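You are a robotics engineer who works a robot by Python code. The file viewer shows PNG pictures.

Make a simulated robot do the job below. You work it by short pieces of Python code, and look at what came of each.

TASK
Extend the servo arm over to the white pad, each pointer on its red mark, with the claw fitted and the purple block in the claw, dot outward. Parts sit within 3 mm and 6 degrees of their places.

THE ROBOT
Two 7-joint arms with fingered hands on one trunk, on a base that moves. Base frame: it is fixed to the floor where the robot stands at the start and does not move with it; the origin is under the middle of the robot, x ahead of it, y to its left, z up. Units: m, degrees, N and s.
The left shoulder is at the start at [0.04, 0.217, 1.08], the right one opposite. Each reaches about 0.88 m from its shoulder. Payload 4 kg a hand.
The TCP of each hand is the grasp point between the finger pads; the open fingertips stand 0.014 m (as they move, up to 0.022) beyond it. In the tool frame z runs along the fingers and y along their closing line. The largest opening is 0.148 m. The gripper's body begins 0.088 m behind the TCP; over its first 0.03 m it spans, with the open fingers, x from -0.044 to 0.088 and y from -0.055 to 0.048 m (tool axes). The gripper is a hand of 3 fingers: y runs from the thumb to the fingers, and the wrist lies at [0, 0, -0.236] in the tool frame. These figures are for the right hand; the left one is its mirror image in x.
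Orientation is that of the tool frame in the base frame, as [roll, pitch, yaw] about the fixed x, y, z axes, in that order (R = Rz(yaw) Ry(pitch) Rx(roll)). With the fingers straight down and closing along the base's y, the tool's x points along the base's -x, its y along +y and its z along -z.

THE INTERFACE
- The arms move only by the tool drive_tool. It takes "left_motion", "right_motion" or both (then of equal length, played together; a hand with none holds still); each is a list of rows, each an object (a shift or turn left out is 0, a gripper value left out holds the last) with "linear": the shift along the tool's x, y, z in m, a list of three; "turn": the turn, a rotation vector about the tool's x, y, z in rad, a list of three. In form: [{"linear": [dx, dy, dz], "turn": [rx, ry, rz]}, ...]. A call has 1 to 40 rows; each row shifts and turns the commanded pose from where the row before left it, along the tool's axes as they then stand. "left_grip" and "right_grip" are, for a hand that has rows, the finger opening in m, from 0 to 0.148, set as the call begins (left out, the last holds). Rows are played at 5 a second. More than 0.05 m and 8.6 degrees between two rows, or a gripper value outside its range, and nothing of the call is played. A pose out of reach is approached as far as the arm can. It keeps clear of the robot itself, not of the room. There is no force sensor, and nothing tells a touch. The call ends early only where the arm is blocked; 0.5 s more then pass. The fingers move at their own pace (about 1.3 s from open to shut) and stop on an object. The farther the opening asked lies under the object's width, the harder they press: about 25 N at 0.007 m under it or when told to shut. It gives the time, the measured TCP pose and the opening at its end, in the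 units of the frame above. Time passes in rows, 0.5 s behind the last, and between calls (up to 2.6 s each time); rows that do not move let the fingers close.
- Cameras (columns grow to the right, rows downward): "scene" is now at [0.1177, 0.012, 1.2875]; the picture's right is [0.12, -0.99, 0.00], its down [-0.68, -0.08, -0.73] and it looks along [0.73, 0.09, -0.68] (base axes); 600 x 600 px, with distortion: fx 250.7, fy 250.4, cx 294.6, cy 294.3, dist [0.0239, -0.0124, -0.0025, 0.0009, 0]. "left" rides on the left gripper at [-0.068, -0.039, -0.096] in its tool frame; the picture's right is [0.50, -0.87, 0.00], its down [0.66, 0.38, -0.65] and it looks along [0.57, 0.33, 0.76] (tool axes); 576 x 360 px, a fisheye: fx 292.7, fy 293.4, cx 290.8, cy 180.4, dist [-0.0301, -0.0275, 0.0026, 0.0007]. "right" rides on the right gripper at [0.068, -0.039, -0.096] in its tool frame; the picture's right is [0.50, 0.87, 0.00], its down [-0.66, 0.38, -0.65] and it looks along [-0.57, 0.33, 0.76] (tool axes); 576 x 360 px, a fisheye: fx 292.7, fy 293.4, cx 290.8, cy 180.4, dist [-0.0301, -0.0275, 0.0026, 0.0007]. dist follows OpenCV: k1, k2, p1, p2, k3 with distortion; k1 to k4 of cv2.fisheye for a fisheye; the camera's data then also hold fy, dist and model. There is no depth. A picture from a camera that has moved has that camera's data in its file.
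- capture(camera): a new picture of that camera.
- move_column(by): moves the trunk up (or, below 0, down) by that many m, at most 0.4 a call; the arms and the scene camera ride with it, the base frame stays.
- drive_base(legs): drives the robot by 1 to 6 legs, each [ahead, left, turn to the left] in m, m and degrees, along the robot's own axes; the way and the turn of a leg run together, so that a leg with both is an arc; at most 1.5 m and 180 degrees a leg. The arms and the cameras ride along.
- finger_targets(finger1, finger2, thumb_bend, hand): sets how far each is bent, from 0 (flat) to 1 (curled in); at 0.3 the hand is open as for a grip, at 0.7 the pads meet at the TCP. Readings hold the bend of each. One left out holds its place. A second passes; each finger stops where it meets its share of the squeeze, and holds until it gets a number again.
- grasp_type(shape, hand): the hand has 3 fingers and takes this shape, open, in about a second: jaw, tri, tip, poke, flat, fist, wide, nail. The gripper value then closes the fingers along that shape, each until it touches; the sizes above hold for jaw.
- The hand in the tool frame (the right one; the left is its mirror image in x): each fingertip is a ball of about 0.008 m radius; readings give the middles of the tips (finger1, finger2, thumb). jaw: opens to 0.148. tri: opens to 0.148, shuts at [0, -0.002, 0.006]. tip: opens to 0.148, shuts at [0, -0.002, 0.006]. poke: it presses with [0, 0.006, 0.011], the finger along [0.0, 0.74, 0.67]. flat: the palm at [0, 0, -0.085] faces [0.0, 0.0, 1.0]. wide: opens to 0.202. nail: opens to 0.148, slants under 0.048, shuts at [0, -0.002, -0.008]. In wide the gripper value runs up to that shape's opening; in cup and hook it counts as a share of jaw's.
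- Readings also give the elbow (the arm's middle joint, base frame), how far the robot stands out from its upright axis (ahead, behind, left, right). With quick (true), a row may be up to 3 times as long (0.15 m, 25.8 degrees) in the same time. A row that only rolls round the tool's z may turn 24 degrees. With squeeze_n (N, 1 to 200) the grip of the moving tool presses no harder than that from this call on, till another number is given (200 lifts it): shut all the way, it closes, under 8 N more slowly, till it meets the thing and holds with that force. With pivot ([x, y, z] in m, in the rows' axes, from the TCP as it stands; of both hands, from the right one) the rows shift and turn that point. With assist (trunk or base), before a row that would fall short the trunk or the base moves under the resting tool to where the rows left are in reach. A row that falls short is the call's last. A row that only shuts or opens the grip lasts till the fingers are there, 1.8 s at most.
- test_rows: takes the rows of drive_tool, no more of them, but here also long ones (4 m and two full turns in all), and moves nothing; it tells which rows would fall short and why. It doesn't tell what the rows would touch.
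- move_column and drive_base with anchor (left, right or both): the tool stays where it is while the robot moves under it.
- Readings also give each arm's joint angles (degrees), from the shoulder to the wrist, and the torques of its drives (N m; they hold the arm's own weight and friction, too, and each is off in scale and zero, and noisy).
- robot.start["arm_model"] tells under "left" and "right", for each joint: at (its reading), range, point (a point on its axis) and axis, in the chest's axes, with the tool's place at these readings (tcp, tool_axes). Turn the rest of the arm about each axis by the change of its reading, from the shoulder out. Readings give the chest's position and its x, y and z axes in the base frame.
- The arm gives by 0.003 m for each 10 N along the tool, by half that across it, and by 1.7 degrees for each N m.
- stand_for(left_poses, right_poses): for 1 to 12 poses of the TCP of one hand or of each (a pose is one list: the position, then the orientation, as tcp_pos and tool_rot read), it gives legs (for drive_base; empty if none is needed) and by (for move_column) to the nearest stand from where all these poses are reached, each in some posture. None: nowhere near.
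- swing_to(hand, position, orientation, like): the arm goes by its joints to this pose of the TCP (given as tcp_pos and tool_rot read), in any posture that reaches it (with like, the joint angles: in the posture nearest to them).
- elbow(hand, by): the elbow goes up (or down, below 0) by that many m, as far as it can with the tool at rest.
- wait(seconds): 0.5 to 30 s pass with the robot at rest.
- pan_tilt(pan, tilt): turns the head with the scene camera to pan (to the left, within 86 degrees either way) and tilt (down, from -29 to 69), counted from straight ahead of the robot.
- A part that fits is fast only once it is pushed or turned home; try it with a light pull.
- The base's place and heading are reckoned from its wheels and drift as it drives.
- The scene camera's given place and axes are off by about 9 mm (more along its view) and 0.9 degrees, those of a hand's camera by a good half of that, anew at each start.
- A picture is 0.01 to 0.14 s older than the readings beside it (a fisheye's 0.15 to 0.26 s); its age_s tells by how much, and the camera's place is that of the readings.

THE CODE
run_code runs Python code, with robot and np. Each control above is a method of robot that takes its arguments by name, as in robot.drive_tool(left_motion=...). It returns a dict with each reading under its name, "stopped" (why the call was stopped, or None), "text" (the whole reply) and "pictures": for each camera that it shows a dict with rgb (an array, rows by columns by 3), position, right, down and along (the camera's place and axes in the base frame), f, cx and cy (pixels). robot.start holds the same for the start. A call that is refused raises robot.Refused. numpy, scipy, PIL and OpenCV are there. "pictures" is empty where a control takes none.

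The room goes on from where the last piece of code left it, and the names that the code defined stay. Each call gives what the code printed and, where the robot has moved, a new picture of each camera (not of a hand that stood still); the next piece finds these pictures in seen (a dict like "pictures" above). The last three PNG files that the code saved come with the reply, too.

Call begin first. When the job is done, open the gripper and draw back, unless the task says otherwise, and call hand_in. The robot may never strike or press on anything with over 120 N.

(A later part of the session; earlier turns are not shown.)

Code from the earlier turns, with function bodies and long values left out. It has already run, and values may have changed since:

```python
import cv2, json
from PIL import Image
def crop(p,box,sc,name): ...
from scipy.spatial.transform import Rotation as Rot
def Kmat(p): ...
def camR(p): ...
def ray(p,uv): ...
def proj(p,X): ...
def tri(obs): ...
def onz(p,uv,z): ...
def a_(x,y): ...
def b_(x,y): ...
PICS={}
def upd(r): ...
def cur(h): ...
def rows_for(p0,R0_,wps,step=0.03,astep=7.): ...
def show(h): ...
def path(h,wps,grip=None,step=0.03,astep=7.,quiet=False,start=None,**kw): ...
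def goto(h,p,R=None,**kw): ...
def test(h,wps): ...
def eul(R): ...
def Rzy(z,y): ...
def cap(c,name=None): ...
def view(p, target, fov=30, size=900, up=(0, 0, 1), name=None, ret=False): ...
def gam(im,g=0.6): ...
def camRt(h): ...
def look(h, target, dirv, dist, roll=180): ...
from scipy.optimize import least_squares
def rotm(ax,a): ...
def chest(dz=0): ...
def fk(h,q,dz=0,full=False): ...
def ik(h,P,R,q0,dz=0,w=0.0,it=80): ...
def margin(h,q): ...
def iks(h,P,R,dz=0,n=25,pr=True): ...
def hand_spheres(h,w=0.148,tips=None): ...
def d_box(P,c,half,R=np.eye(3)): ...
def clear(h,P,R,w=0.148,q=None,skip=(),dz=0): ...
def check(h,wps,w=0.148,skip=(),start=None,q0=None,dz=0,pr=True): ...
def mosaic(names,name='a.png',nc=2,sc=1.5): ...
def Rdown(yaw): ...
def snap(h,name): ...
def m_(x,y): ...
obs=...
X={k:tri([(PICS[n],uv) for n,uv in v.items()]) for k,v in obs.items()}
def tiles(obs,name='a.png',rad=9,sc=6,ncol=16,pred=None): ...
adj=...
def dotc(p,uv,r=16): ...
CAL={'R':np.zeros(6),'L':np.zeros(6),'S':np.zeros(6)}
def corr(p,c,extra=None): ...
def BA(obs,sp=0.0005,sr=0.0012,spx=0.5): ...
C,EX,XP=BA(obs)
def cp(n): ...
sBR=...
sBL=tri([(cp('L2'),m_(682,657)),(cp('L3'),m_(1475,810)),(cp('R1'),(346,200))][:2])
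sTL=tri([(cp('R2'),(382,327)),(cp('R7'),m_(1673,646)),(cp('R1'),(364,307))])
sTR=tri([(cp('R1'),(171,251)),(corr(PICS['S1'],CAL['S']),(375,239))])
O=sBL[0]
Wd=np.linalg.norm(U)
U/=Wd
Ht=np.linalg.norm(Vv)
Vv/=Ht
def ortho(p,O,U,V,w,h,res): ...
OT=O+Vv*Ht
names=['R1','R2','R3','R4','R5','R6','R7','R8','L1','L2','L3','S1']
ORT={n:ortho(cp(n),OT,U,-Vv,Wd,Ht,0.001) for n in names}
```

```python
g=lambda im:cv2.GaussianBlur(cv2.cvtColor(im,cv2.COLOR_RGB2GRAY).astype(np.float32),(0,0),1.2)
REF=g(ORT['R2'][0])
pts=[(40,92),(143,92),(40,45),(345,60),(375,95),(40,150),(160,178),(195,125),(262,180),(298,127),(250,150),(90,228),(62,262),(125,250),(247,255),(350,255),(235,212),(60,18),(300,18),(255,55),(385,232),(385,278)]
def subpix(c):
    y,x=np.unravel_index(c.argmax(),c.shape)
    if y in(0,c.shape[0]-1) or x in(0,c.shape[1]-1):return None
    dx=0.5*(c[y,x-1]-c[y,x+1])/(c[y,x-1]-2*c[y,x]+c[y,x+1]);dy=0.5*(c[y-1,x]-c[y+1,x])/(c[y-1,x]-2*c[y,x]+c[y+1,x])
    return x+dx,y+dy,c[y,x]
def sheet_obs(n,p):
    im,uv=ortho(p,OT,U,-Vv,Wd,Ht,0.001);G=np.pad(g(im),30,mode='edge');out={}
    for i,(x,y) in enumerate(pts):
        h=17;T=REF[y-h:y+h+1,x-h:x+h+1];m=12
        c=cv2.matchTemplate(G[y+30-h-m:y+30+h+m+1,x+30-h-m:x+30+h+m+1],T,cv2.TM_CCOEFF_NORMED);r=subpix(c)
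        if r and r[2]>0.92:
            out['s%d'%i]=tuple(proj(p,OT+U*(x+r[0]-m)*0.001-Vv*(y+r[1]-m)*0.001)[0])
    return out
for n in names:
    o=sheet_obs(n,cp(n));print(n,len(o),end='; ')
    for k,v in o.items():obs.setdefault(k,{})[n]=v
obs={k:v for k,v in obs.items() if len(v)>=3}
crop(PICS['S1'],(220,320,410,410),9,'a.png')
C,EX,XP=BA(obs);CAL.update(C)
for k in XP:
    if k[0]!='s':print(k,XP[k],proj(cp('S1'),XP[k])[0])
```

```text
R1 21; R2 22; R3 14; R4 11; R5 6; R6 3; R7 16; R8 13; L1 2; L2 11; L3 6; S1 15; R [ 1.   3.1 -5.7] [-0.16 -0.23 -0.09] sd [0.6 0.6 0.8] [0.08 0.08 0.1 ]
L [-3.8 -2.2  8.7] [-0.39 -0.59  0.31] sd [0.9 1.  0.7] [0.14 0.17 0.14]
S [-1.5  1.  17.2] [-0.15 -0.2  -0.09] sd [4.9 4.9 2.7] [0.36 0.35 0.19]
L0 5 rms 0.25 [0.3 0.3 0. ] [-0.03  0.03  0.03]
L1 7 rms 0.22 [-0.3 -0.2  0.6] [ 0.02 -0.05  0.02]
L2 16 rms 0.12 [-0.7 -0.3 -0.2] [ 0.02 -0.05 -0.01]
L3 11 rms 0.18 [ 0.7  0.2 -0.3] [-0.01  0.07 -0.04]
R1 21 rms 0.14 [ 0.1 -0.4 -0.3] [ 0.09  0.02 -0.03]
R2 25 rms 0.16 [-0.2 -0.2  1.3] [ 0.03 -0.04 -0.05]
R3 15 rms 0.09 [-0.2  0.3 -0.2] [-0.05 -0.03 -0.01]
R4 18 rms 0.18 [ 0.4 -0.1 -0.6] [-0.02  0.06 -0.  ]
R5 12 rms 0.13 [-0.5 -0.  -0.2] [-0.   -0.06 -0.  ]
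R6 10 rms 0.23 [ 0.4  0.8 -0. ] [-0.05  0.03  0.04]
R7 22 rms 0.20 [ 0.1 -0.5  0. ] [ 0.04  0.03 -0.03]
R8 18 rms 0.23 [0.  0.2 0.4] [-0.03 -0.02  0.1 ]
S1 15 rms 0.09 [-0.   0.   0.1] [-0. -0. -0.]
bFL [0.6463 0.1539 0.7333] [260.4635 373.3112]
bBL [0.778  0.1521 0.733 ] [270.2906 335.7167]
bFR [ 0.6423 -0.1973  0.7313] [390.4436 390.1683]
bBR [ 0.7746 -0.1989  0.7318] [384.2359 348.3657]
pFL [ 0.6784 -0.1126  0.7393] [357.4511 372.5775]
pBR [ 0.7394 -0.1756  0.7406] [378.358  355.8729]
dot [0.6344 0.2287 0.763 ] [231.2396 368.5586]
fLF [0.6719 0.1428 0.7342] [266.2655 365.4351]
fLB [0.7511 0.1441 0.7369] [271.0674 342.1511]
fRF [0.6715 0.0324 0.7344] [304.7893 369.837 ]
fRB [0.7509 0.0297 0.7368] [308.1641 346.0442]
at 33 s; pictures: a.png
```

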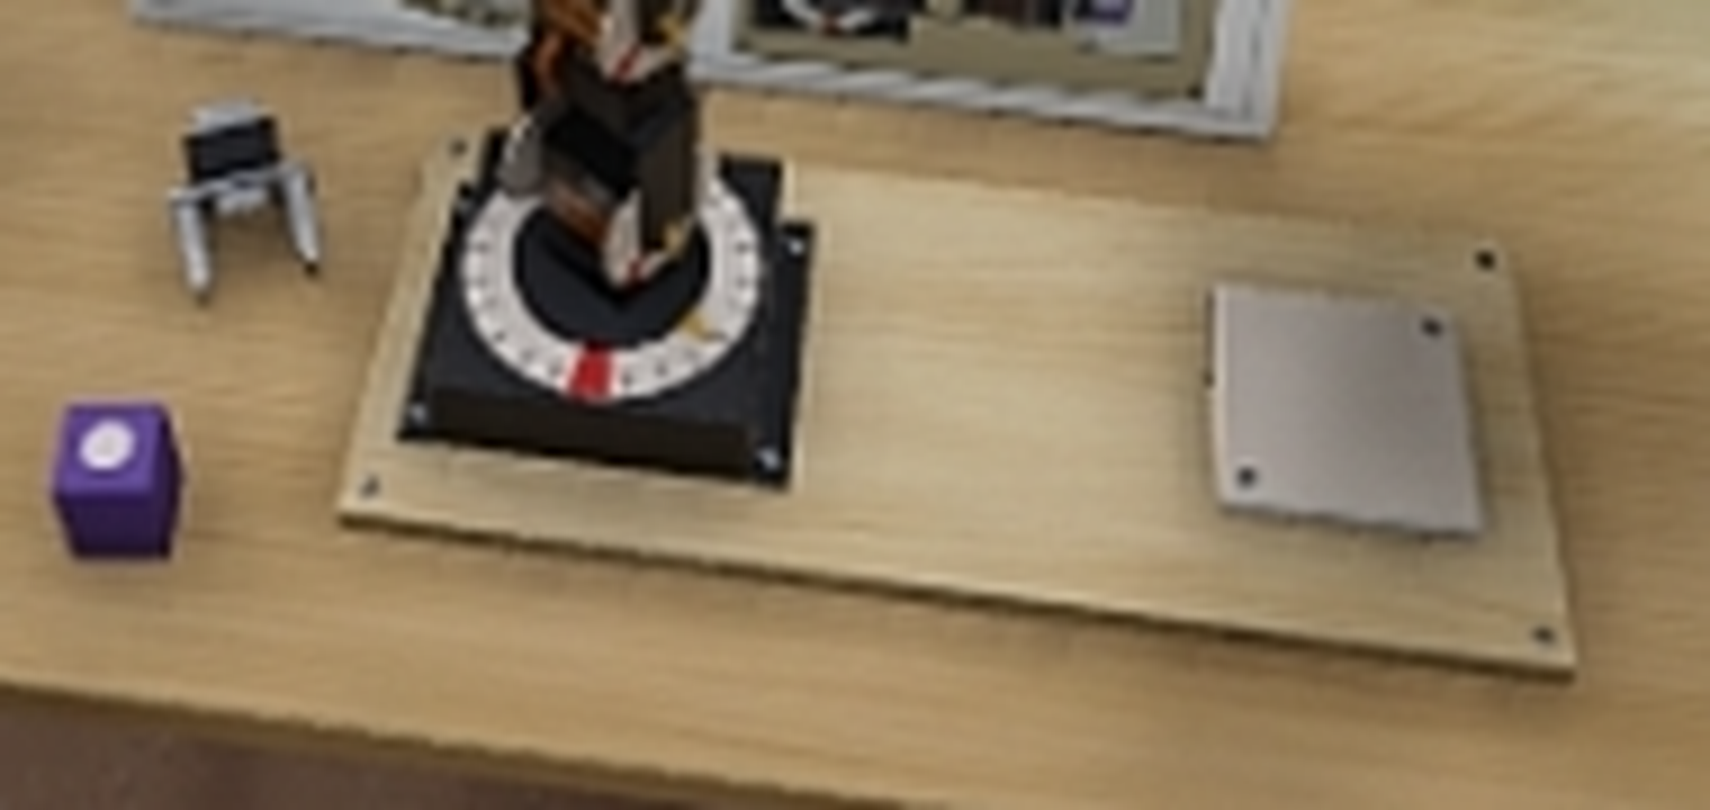

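```python
def sv(n,target,width,size=500,up=(0,0,1),gm=0.7):
    p=cp(n) if isinstance(n,str) else n;d=np.linalg.norm(np.array(target)-p['position'])
    V=view(p,target,fov=2*np.degrees(np.arctan(width/2/d)),size=size,up=up);V['rgb']=gam(V['rgb'],gm);V['n']=n;return V
def grid(Vs,nc,name='a.png'):
    ims=[v['rgb'] for v in Vs]
    while len(ims)%nc:ims.append(np.zeros_like(ims[0]))
    Image.fromarray(np.vstack([np.hstack(ims[i:i+nc]) for i in range(0,len(ims),nc)])).save(name)
    global GV;GV=(Vs,nc)
def G(x,y,gv=None):
    Vs,nc=gv or GV;sz=Vs[0]['rgb'].shape[0];return (Vs[int(y//sz)*nc+int(x//sz)],(x%sz,y%sz))
c0=np.array([0.7113,0.0872])
Vs=[sv('R3',[*c0,z],0.13) for z in (0.80,0.91,1.01)]+[sv('R4',[*c0,z],0.13) for z in (0.80,0.91,)]+[sv('R5',[*c0,1.01],0.13)]+[sv('R7',[*c0,z],0.13) for z in (0.80,0.91)]+[sv('R1',[*c0,1.01],0.13)]
grid(Vs,3)
```

```text
at 33 s; pictures: a.png
```

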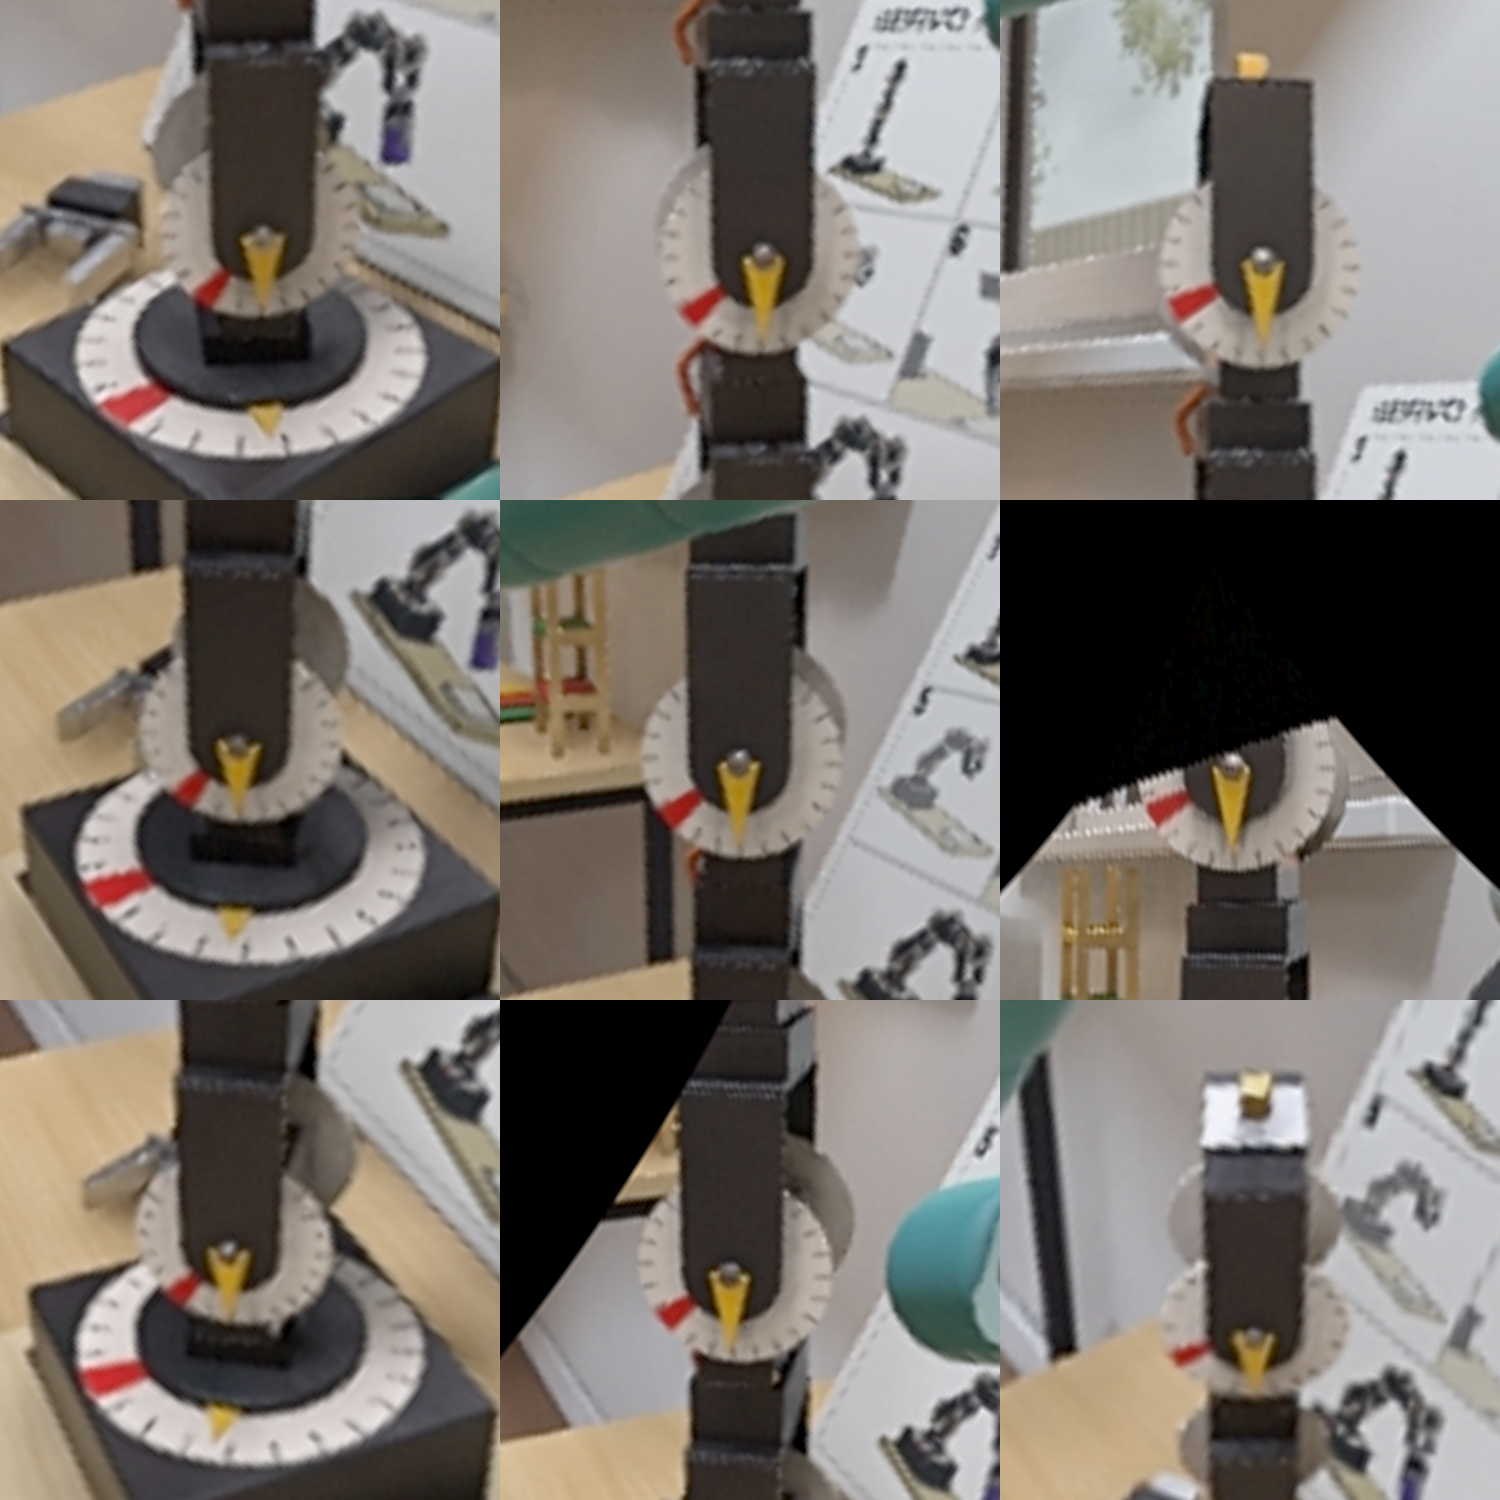

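```python
def T(*pp):
    X,e=tri([G(*p) for p in pp]);return X,e
F={}
for k,pp in dict(hub1=[(263,237),(239,747),(229,1251)],hub2=[(763,254),(739,762),(729,1273)],hub3=[(1262,259),(1233,765),(1254,1336)],
 tip1=[(264,311),(238,821),(229,1324)],tip2=[(763,345),(739,853),(730,1358)],tip3=[(1262,352),(1232,855),(1254,1398)],
 ptr0=[(268,440),(232,943),(221,1443)],red0=[(116,415),(93,895),(85,1384)],
 red1=[(202,302),(179,802),(172,1301)],red2=[(689,318),(666,821),(664,1323)],red3=[(1173,311),(1150,817),(1174,1358)],
 top3L=[(1213,79),(1206,1198)],top3R=[(1312,81),(1306,1198)],peg=[(1252,55),(1257,1084)],
 top2L=[(710,66),(688,571),(683,1093)],top2R=[(814,68),(793,572),(785,1095)],top1L=[(211,60),(186,571),(179,1086)],top1R=[(320,63),(293,574),(283,1090)]).items():
    X,e=T(*pp);F[k]=X;d=X[:2]-c0;print(k,X,e,'r %.4f ang %.1f'%(np.hypot(*d),np.degrees(np.arctan2(d[1],d[0]))))
Vs=[sv(n,[*c0,0.80],0.14,700) for n in ('L1','L2','L3')]+[sv('S1',[*c0,0.99],0.16,700),sv('L1',[*c0,0.88],0.14,700),sv('R6',[*c0,0.80],0.14,700)]
GV1=GV;grid(Vs,3)
```

```text
hub1 [0.6969 0.0668 0.8175] [1.7, 2.3, 0.6] r 0.0250 ang -125.2
hub2 [0.6965 0.0661 0.9134] [2.8, 1.6, 1.2] r 0.0258 ang -125.1
hub3 [0.6964 0.0659 1.0037] [2.5, 0.5, 2.7] r 0.0260 ang -124.9
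tip1 [0.6954 0.0644 0.798 ] [3.6, 2.0, 1.8] r 0.0278 ang -124.9
tip2 [0.6966 0.0662 0.891 ] [2.8, 2.0, 0.9] r 0.0256 ang -125.0
tip3 [0.6963 0.0658 0.9821] [2.6, 1.4, 3.0] r 0.0261 ang -125.1
ptr0 [0.6896 0.0568 0.7667] [1.3, 1.0, 1.7] r 0.0373 ang -125.5
red0 [0.6636 0.0841 0.7729] [0.3, 1.3, 1.3] r 0.0478 ang -176.3
red1 [0.6849 0.0753 0.8003] [2.2, 1.6, 0.7] r 0.0290 ang -155.7
red2 [0.6837 0.0788 0.8976] [2.6, 2.7, 1.9] r 0.0288 ang -162.9
red3 [0.6821 0.0816 0.9917] [1.9, 2.2, 3.8] r 0.0297 ang -169.2
top3L [0.6867 0.072  1.0471] [4.3, 4.5] r 0.0289 ang -148.3
top3R [0.7055 0.0579 1.0474] [1.9, 2.0] r 0.0298 ang -101.2
peg [0.711  0.0851 1.0621] [2.5, 2.9] r 0.0021 ang -97.7
top2L [0.6882 0.0747 0.957 ] [5.1, 1.2, 6.3] r 0.0263 ang -151.6
top2R [0.7081 0.0611 0.9569] [2.6, 1.1, 3.7] r 0.0263 ang -97.0
top1L [0.6879 0.0736 0.8617] [5.2, 2.3, 3.0] r 0.0271 ang -149.8
top1R [0.7077 0.0609 0.8612] [3.4, 1.3, 3.4] r 0.0265 ang -97.9
at 33 s; pictures: none, as the robot has not moved
```

View /workdir/runs/start0/a.png

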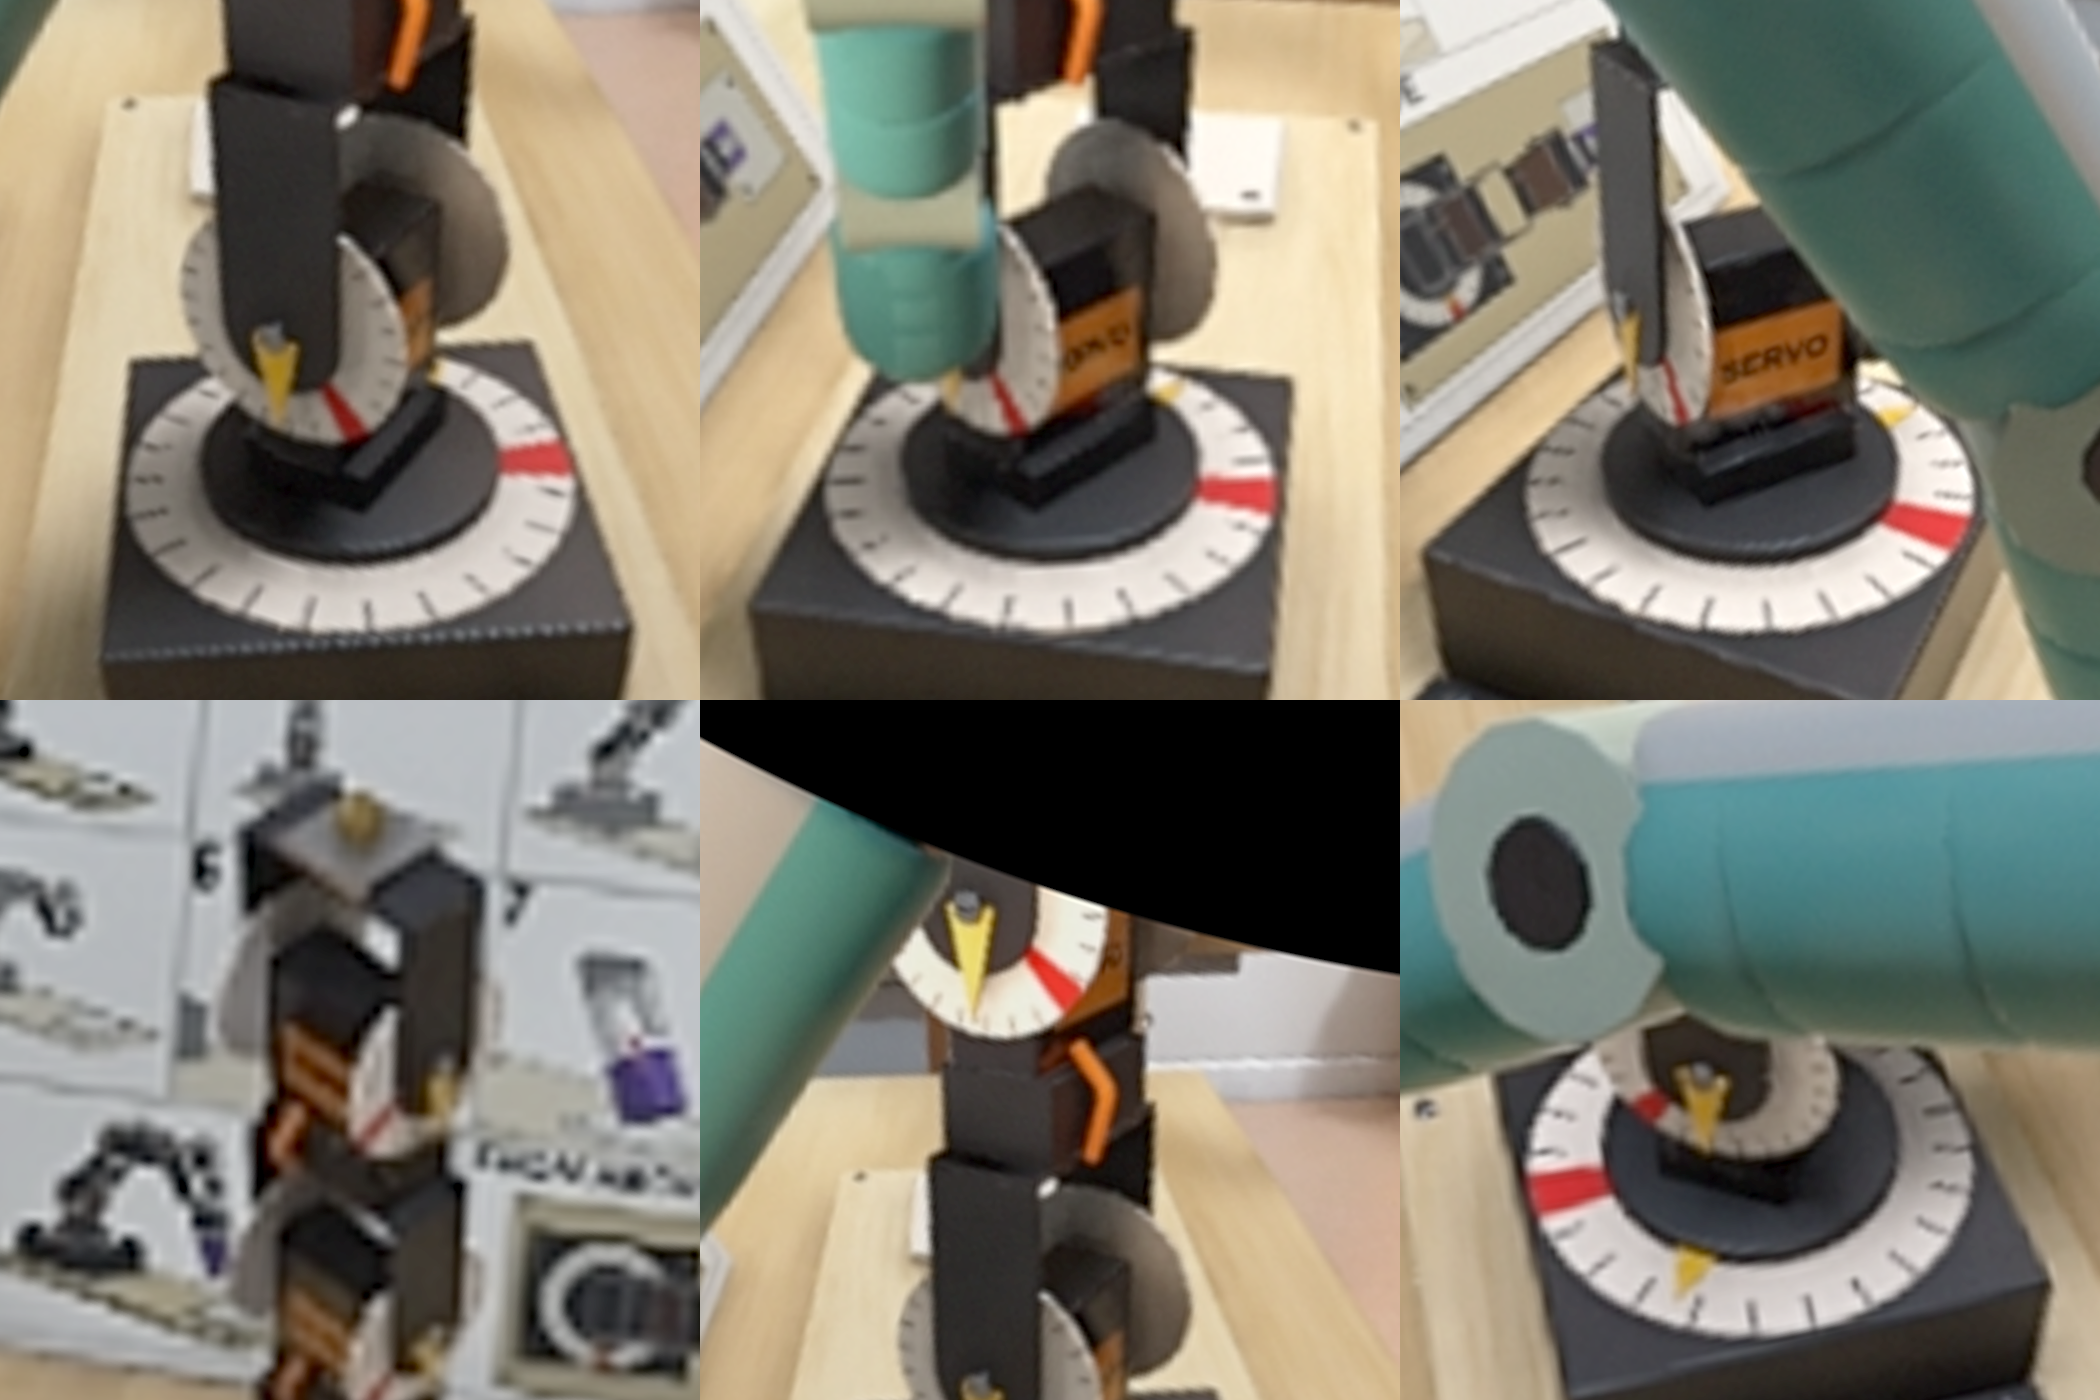

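```python
import itertools
_cnt=itertools.count()
def fn(): return 'p%03d.png'%next(_cnt)
def grid(Vs,nc,name=None):
    ims=[v['rgb'] if isinstance(v,dict) else v for v in Vs]
    while len(ims)%nc:ims.append(np.zeros_like(ims[0]))
    Image.fromarray(np.vstack([np.hstack(ims[i:i+nc]) for i in range(0,len(ims),nc)])).save(name or fn())
    global GV;GV=(Vs,nc)
def dial(p,c,ex,ey,rad=0.032,res=0.0002):
    im,_=ortho(p,np.array(c)-rad*ex-rad*ey,ex,ey,2*rad,2*rad,res);return im
def redmask(im):
    f=im.astype(float);return (f[...,0]>1.9*f[...,1])&(f[...,0]>1.9*f[...,2])&(f[...,0]>70)&(f[...,1]<1.35*f[...,2]+5)
def whitefit(im,res):
    # circle through the rim of the white dial
    n=im.shape[0];gI=im.astype(float).mean(2)
    return None
a0=np.radians(-125.0);nn=np.array([np.cos(a0),np.sin(a0),0]);uu=np.array([-nn[1],nn[0],0]);ZZ=np.array([0,0,1.])
c0=np.array([0.7113,0.0870]);ims=[]
for nme,z,vs in [('sh',0.8175,['R3','R4','R7']),('el',0.9130,['R3','R4','R7']),('wr',1.0035,['R3','R5','R1'])]:
    for n in vs:
        im=dial(cp(n),np.r_[c0,z]+nn*0.0195,uu,-ZZ).copy();yy,xx=np.nonzero(redmask(im));r=np.hypot(xx-160,yy-160);m=(r>70)&(r<125)
        an=np.degrees(np.arctan2(-(xx[m]-160),yy[m]-160));print(nme,n,'red mean %.1f  5-95%% %.1f %.1f'%(an.mean(),*np.percentile(an,[3,97])))
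        im=gam(im,.7);cv2.circle(im,(160,160),125,(0,255,0),1);cv2.drawMarker(im,(160,160),(0,255,0));ims.append(im)
for n in ['R6','L1','L2']:
    im=dial(cp(n),np.r_[c0,0.7695],np.array([0,-1.,0]),np.array([-1.,0,0]),0.056,0.00035).copy();im=cv2.resize(im,(320,320));yy,xx=np.nonzero(redmask(im));m=yy>230
    an=np.degrees(np.arctan2((xx[m]-160),yy[m]-160));print('base',n,an.mean(),np.percentile(an,[3,97]))
    cv2.circle(im,(160,160),int(0.045/0.00035),(0,255,0),1);ims.append(im)
grid([cv2.resize(i,(320,320)) for i in ims],6)
```

```text
sh R3 red mean 36.6  5-95% 29.4 43.7
sh R4 red mean 36.8  5-95% 29.6 43.9
sh R7 red mean 37.2  5-95% 30.6 43.8
el R3 red mean 48.8  5-95% 41.7 55.9
el R4 red mean 48.5  5-95% 41.4 55.7
el R7 red mean 48.1  5-95% 41.2 55.2
wr R3 red mean 60.9  5-95% 53.9 68.0
wr R5 red mean 62.3  5-95% 55.6 68.9
wr R1 red mean 53.3  5-95% 46.5 60.8
base R6 -1.20227426824193 [-8.1474  5.7106]
base L1 -0.5533948462105387 [-7.0655  6.0764]
base L2 -0.45911730782608323 [-6.9615  6.0993]
at 33 s; pictures: p000.png
```

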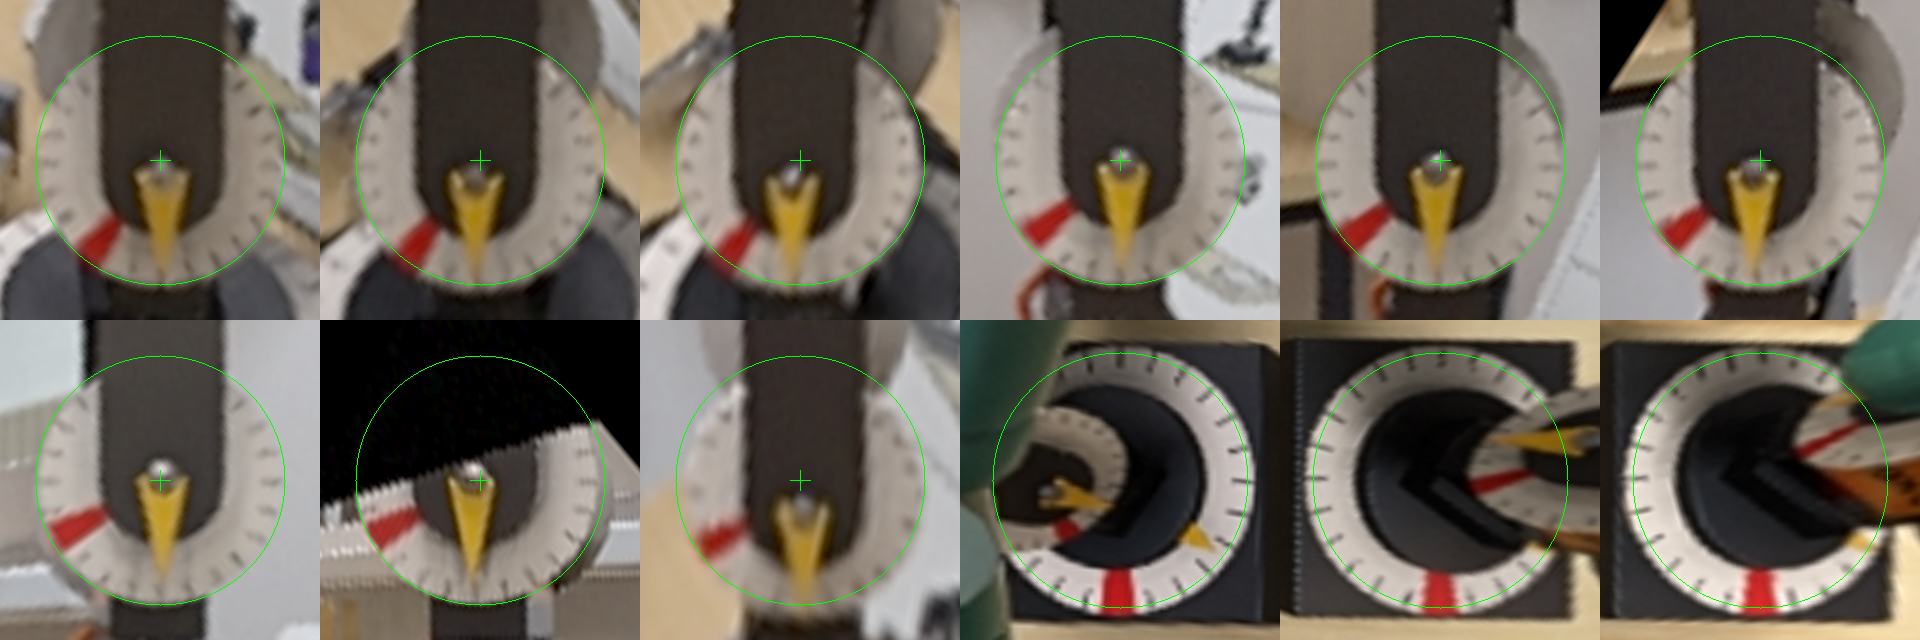

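```python
cc=[0.765,0.222,0.732]
Vs=[sv(n,cc,0.10,600,gm=0.8) for n in ('L1','L2','L3')]+[sv(n,[0.6344,0.2287,0.743],0.08,600,gm=0.8) for n in ('L1','L2','R3')]
grid(Vs,3)
```

```text
at 33 s; pictures: p001.png
```

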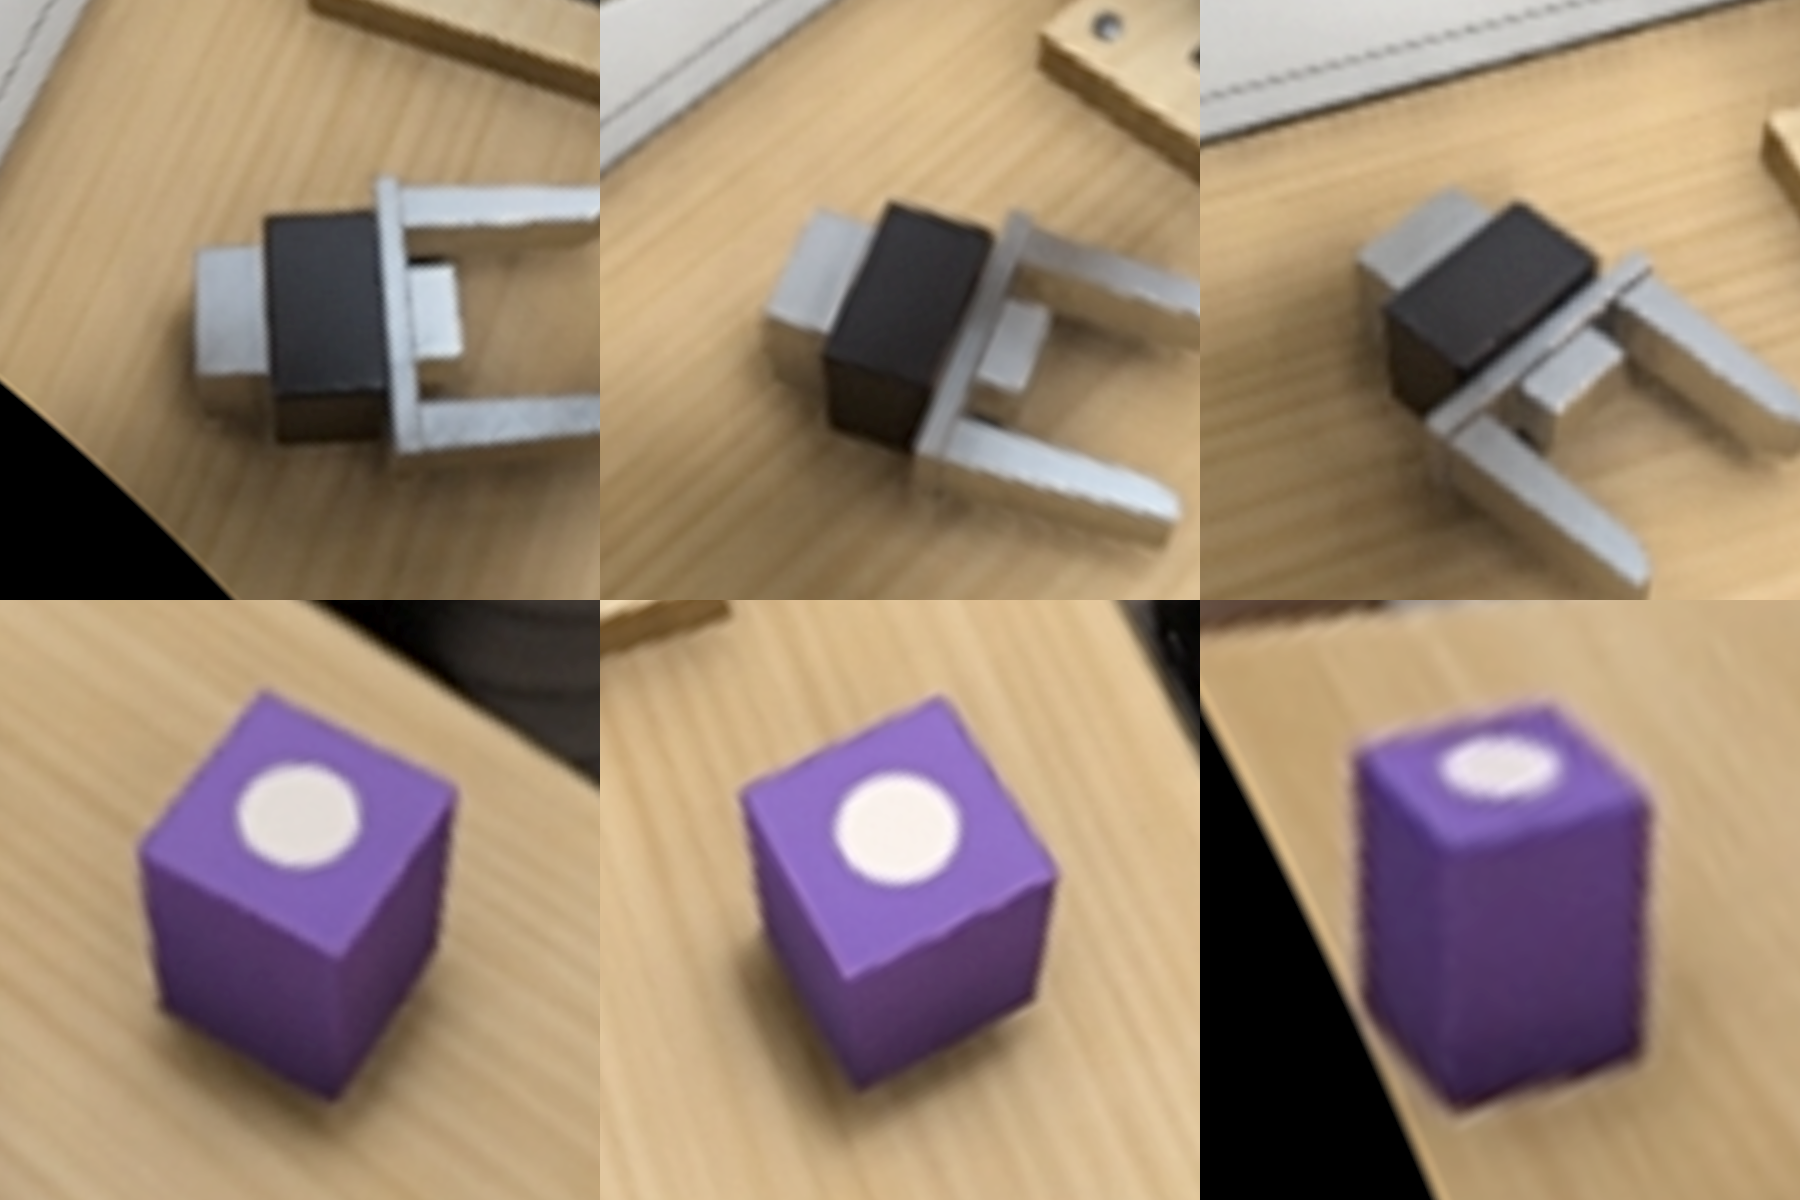

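```python
CF={}
for k,pp in dict(bBF=[(267,216),(892,203),(1521,202)],bFF=[(377,212),(993,232),(1594,258)],bBN=[(274,393),(826,354),(1389,311)],bFN=[(388,390),(935,386),(1463,371)],
 bBNlow=[(279,441),(829,431),(1395,389)],sBF=[(198,250),(818,210),(1453,187)],sBN=[(197,375),(769,316),(1359,263)],stF=[(455,266),(1049,313),(1621,351)],stN=[(461,356),(1022,391),(1558,411)],
 plF=[(386,177),(1019,212),(1643,260)],plN=[(407,452),(930,453),(1438,427)],tipN=[(1178,510),(1645,578)],jawNin=[(419,406),(961,419),(1480,412)],jawFin=[(405,225),(1021,258),(1616,301)],
 k1=[(264,689),(943,693)],k2=[(459,792),(1058,873)],k3=[(338,957),(850,979)],k4=[(139,848),(741,793)],k3b=[(335,1104),(861,1092)],k2b=[(437,945),(1034,1003)]).items():
    X,e=T(*pp);CF[k]=X;print(k,X,e)
ax=(CF['bFF']+CF['bFN']-CF['bBF']-CF['bBN']);la=CF['plN']-CF['plF']+CF['bBN']-CF['bBF'];print(ax,np.degrees(np.arctan2(ax[1],ax[0])),np.degrees(np.arctan2(la[1],la[0]))+90)
ims=[]
for n in ('L1','L2','L3'):
    im,_=ortho(cp(n),np.array([0.80,0.27,0.738]),np.array([0,-1.,0]),np.array([-1.,0,0]),0.1,0.1,0.0002);ims.append(im)
for n in ('L1','L2','L3'):
    im,_=ortho(cp(n),np.array([0.6844,0.2787,0.763]),np.array([0,-1.,0]),np.array([-1.,0,0]),0.1,0.1,0.0002);ims.append(im)
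grid(ims,3)
```

```text
bBF [0.7733 0.2151 0.7449] [0.9, 0.2, 1.1]
bFF [0.7566 0.2093 0.7467] [0.2, 0.5, 0.6]
bBN [0.7617 0.2421 0.7427] [1.2, 1.4, 0.7]
bFN [0.7451 0.2359 0.7448] [3.0, 3.0, 0.2]
bBNlow [0.7608 0.2431 0.7217] [0.4, 5.2, 5.3]
sBF [0.7817 0.224  0.7435] [1.8, 0.7, 1.1]
sBN [0.7741 0.2429 0.7409] [1.7, 2.2, 0.6]
stF [0.7425 0.2109 0.7403] [0.6, 2.0, 1.6]
stN [0.7368 0.2242 0.7386] [3.0, 0.2, 3.2]
plF [0.7585 0.1995 0.7401] [1.7, 2.9, 1.7]
plN [0.7395 0.2426 0.7405] [4.2, 1.1, 4.4]
tipN [0.7068 0.2232 0.7379] [0.0, 0.0]
jawNin [0.74   0.2352 0.7402] [1.9, 1.7, 0.8]
jawFin [0.7524 0.2068 0.7402] [0.5, 2.7, 3.3]
k1 [0.6223 0.2127 0.7635] [0.7, 0.7]
k2 [0.6186 0.2413 0.7625] [2.3, 2.4]
k3 [0.647  0.2449 0.7626] [0.8, 0.8]
k4 [0.651  0.217  0.7637] [1.3, 1.3]
k3b [0.6465 0.2448 0.7212] [0.5, 0.5]
k2b [0.6194 0.242  0.7249] [2.9, 2.9]
[-0.0332 -0.0121  0.0039] -159.98111812744958 203.57729477815084
at 33 s; pictures: p002.png
```

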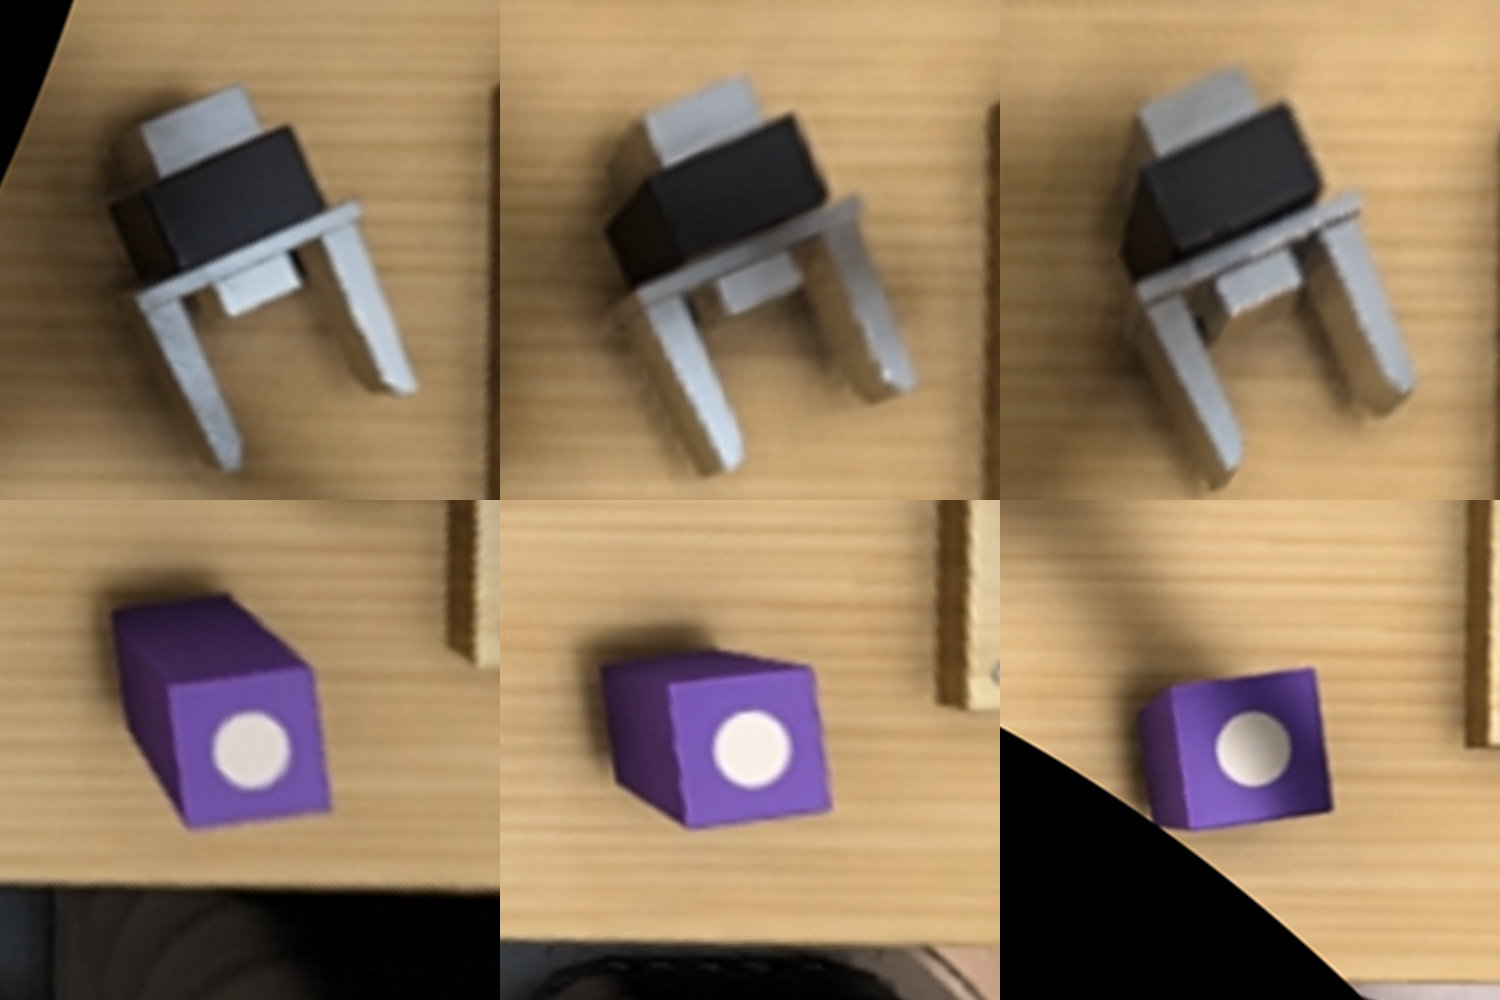

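```python
ZT=0.7225
sl=np.arcsin(0.4777)
OBS={'table':(np.array([0.82,-0.015,ZT-0.015]),np.array([0.24,0.385,0.015]),np.eye(3)),
 'board':(np.array([0.7103,-0.0225,ZT+0.004]),np.array([0.076,0.186,0.005]),np.eye(3)),
 'pad':(np.array([0.709,-0.144,0.735]),np.array([0.04,0.04,0.004]),np.eye(3)),
 'sheet':(np.array([0.826+0.15*np.sin(sl),0.075,ZT+0.15*np.cos(sl)]),np.array([0.004,0.21,0.152]),rotm([0,1,0],sl)),
 'sbase':(np.array([0.7113,0.087,0.75]),np.array([0.05,0.05,0.022]),np.eye(3)),
 'sarm':(np.array([0.7113,0.087,0.915]),np.array([0.033,0.033,0.148]),np.eye(3)),
 'block':(np.array([0.6347,0.229,ZT+0.02]),np.array([0.0147,0.0147,0.0205]),rotm([0,0,1],np.radians(7.5))),
 'claw':(np.array([0.7455,0.219,ZT+0.011]),np.array([0.036,0.024,0.012]),rotm([0,0,1],np.radians(23))),
 'wall':(np.array([1.12,0,1.]),np.array([0.05,2,1.]),np.eye(3))}
r=goto('left',[0.66,0.30,1.0],Rdown(180))
Rs=Rzy([0,1,0],[1,0,0.3])
check('right',[([0.52,-0.04,1.12],Rs)])
```

```text
left [0.6588, 0.3021, 1.0013] [179.9, 0.1, 0.0] w 0.1485 J [85.5, 52.0, -71.2, 101.9, -138.9, 133.3, 90.2] el [0.4571, 0.4863, 1.1647]
0 [ 0.52 -0.04  1.12] clear ('sarm', 0.123) ikerr 0.0000 q [  91.   62. -104.  133.   13.   24.  128.] m 11
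at 35 s; pictures: scene, left
```

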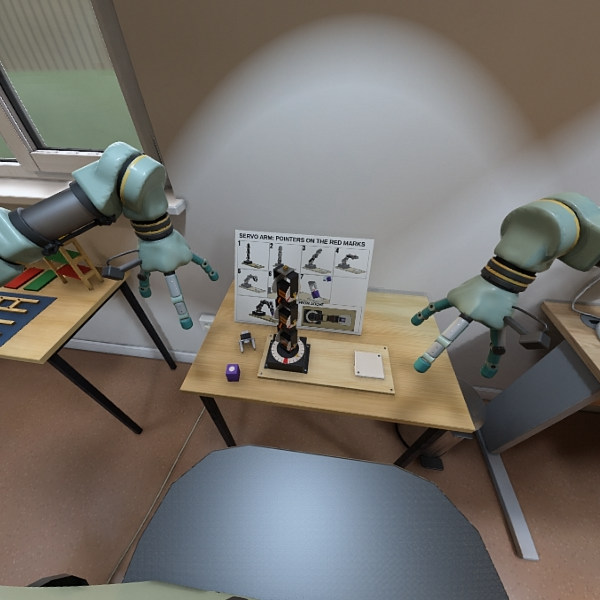

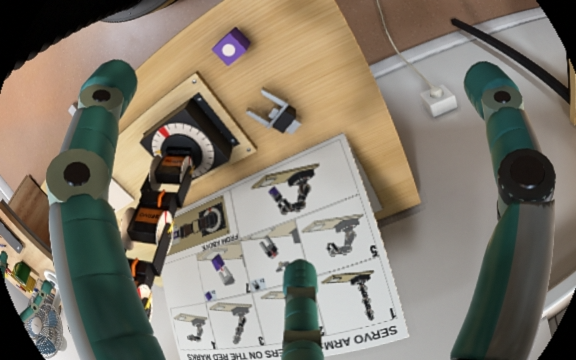

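```python
Rs=Rzy([0,1,-0.3],[0.7,0,0.7])
check('right',[([0.55,-0.06,1.10],Rs)])
r=goto('right',[0.55,-0.06,1.10],Rs)
def grip(h,w,n=1,**kw):
    r=upd(robot.drive_tool(**{h+'_motion':[{'linear':[0,0,0],'turn':[0,0,0]}]*n,h+'_grip':w},**kw));print(h,'w',r[h+'_width'],r[h+'_bend'],r[h+'_fingertips']);return r
Vs=[];W=[]
for w in (0.08,0.045,0.025,0.0):
    grip('right',w);p=corr(cap('scene'),CAL['S']);P,R=cur('right')
    Vs.append(sv(p,P+R.apply([0,0,-0.05]),0.22,450,gm=0.9));W.append(cv2.resize(cap('right')['rgb'][:,108:468],(450,450)))
grid(Vs+W,4)
```

```text
0 [ 0.55 -0.06  1.1 ] clear ('sarm', 0.117) ikerr 0.0000 q [ 100.   61. -104.  128.  -31.   30.  148.] m 16
right [0.5498, -0.0604, 1.1003] [113.3, -43.9, 163.3] w 0.1479 J [73.9, 61.6, -70.9, 128.6, -59.5, 40.3, 170.2] el [0.4042, -0.5265, 1.1311]
right w 0.0792 [0.49, 0.49, 0.48] [[0.0403, 0.024, 0.0057], [-0.0409, 0.0239, 0.006], [0.0004, -0.0475, 0.0053]]
right w 0.0427 [0.58, 0.58, 0.58] [[0.0263, 0.0151, 0.006], [-0.0267, 0.0147, 0.0062], [-0.0005, -0.0303, 0.0064]]
right w 0.0237 [0.65, 0.66, 0.64] [[0.0147, 0.0092, 0.0046], [-0.0143, 0.0091, 0.0056], [-0.0003, -0.0176, 0.0045]]
right w 0.0 [0.7, 0.7, 0.7] [[0.0063, 0.0042, 0.0068], [-0.0057, 0.0036, 0.0052], [-0.0006, -0.0053, 0.0059]]
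at 44 s; pictures: scene, right, p003.png
```

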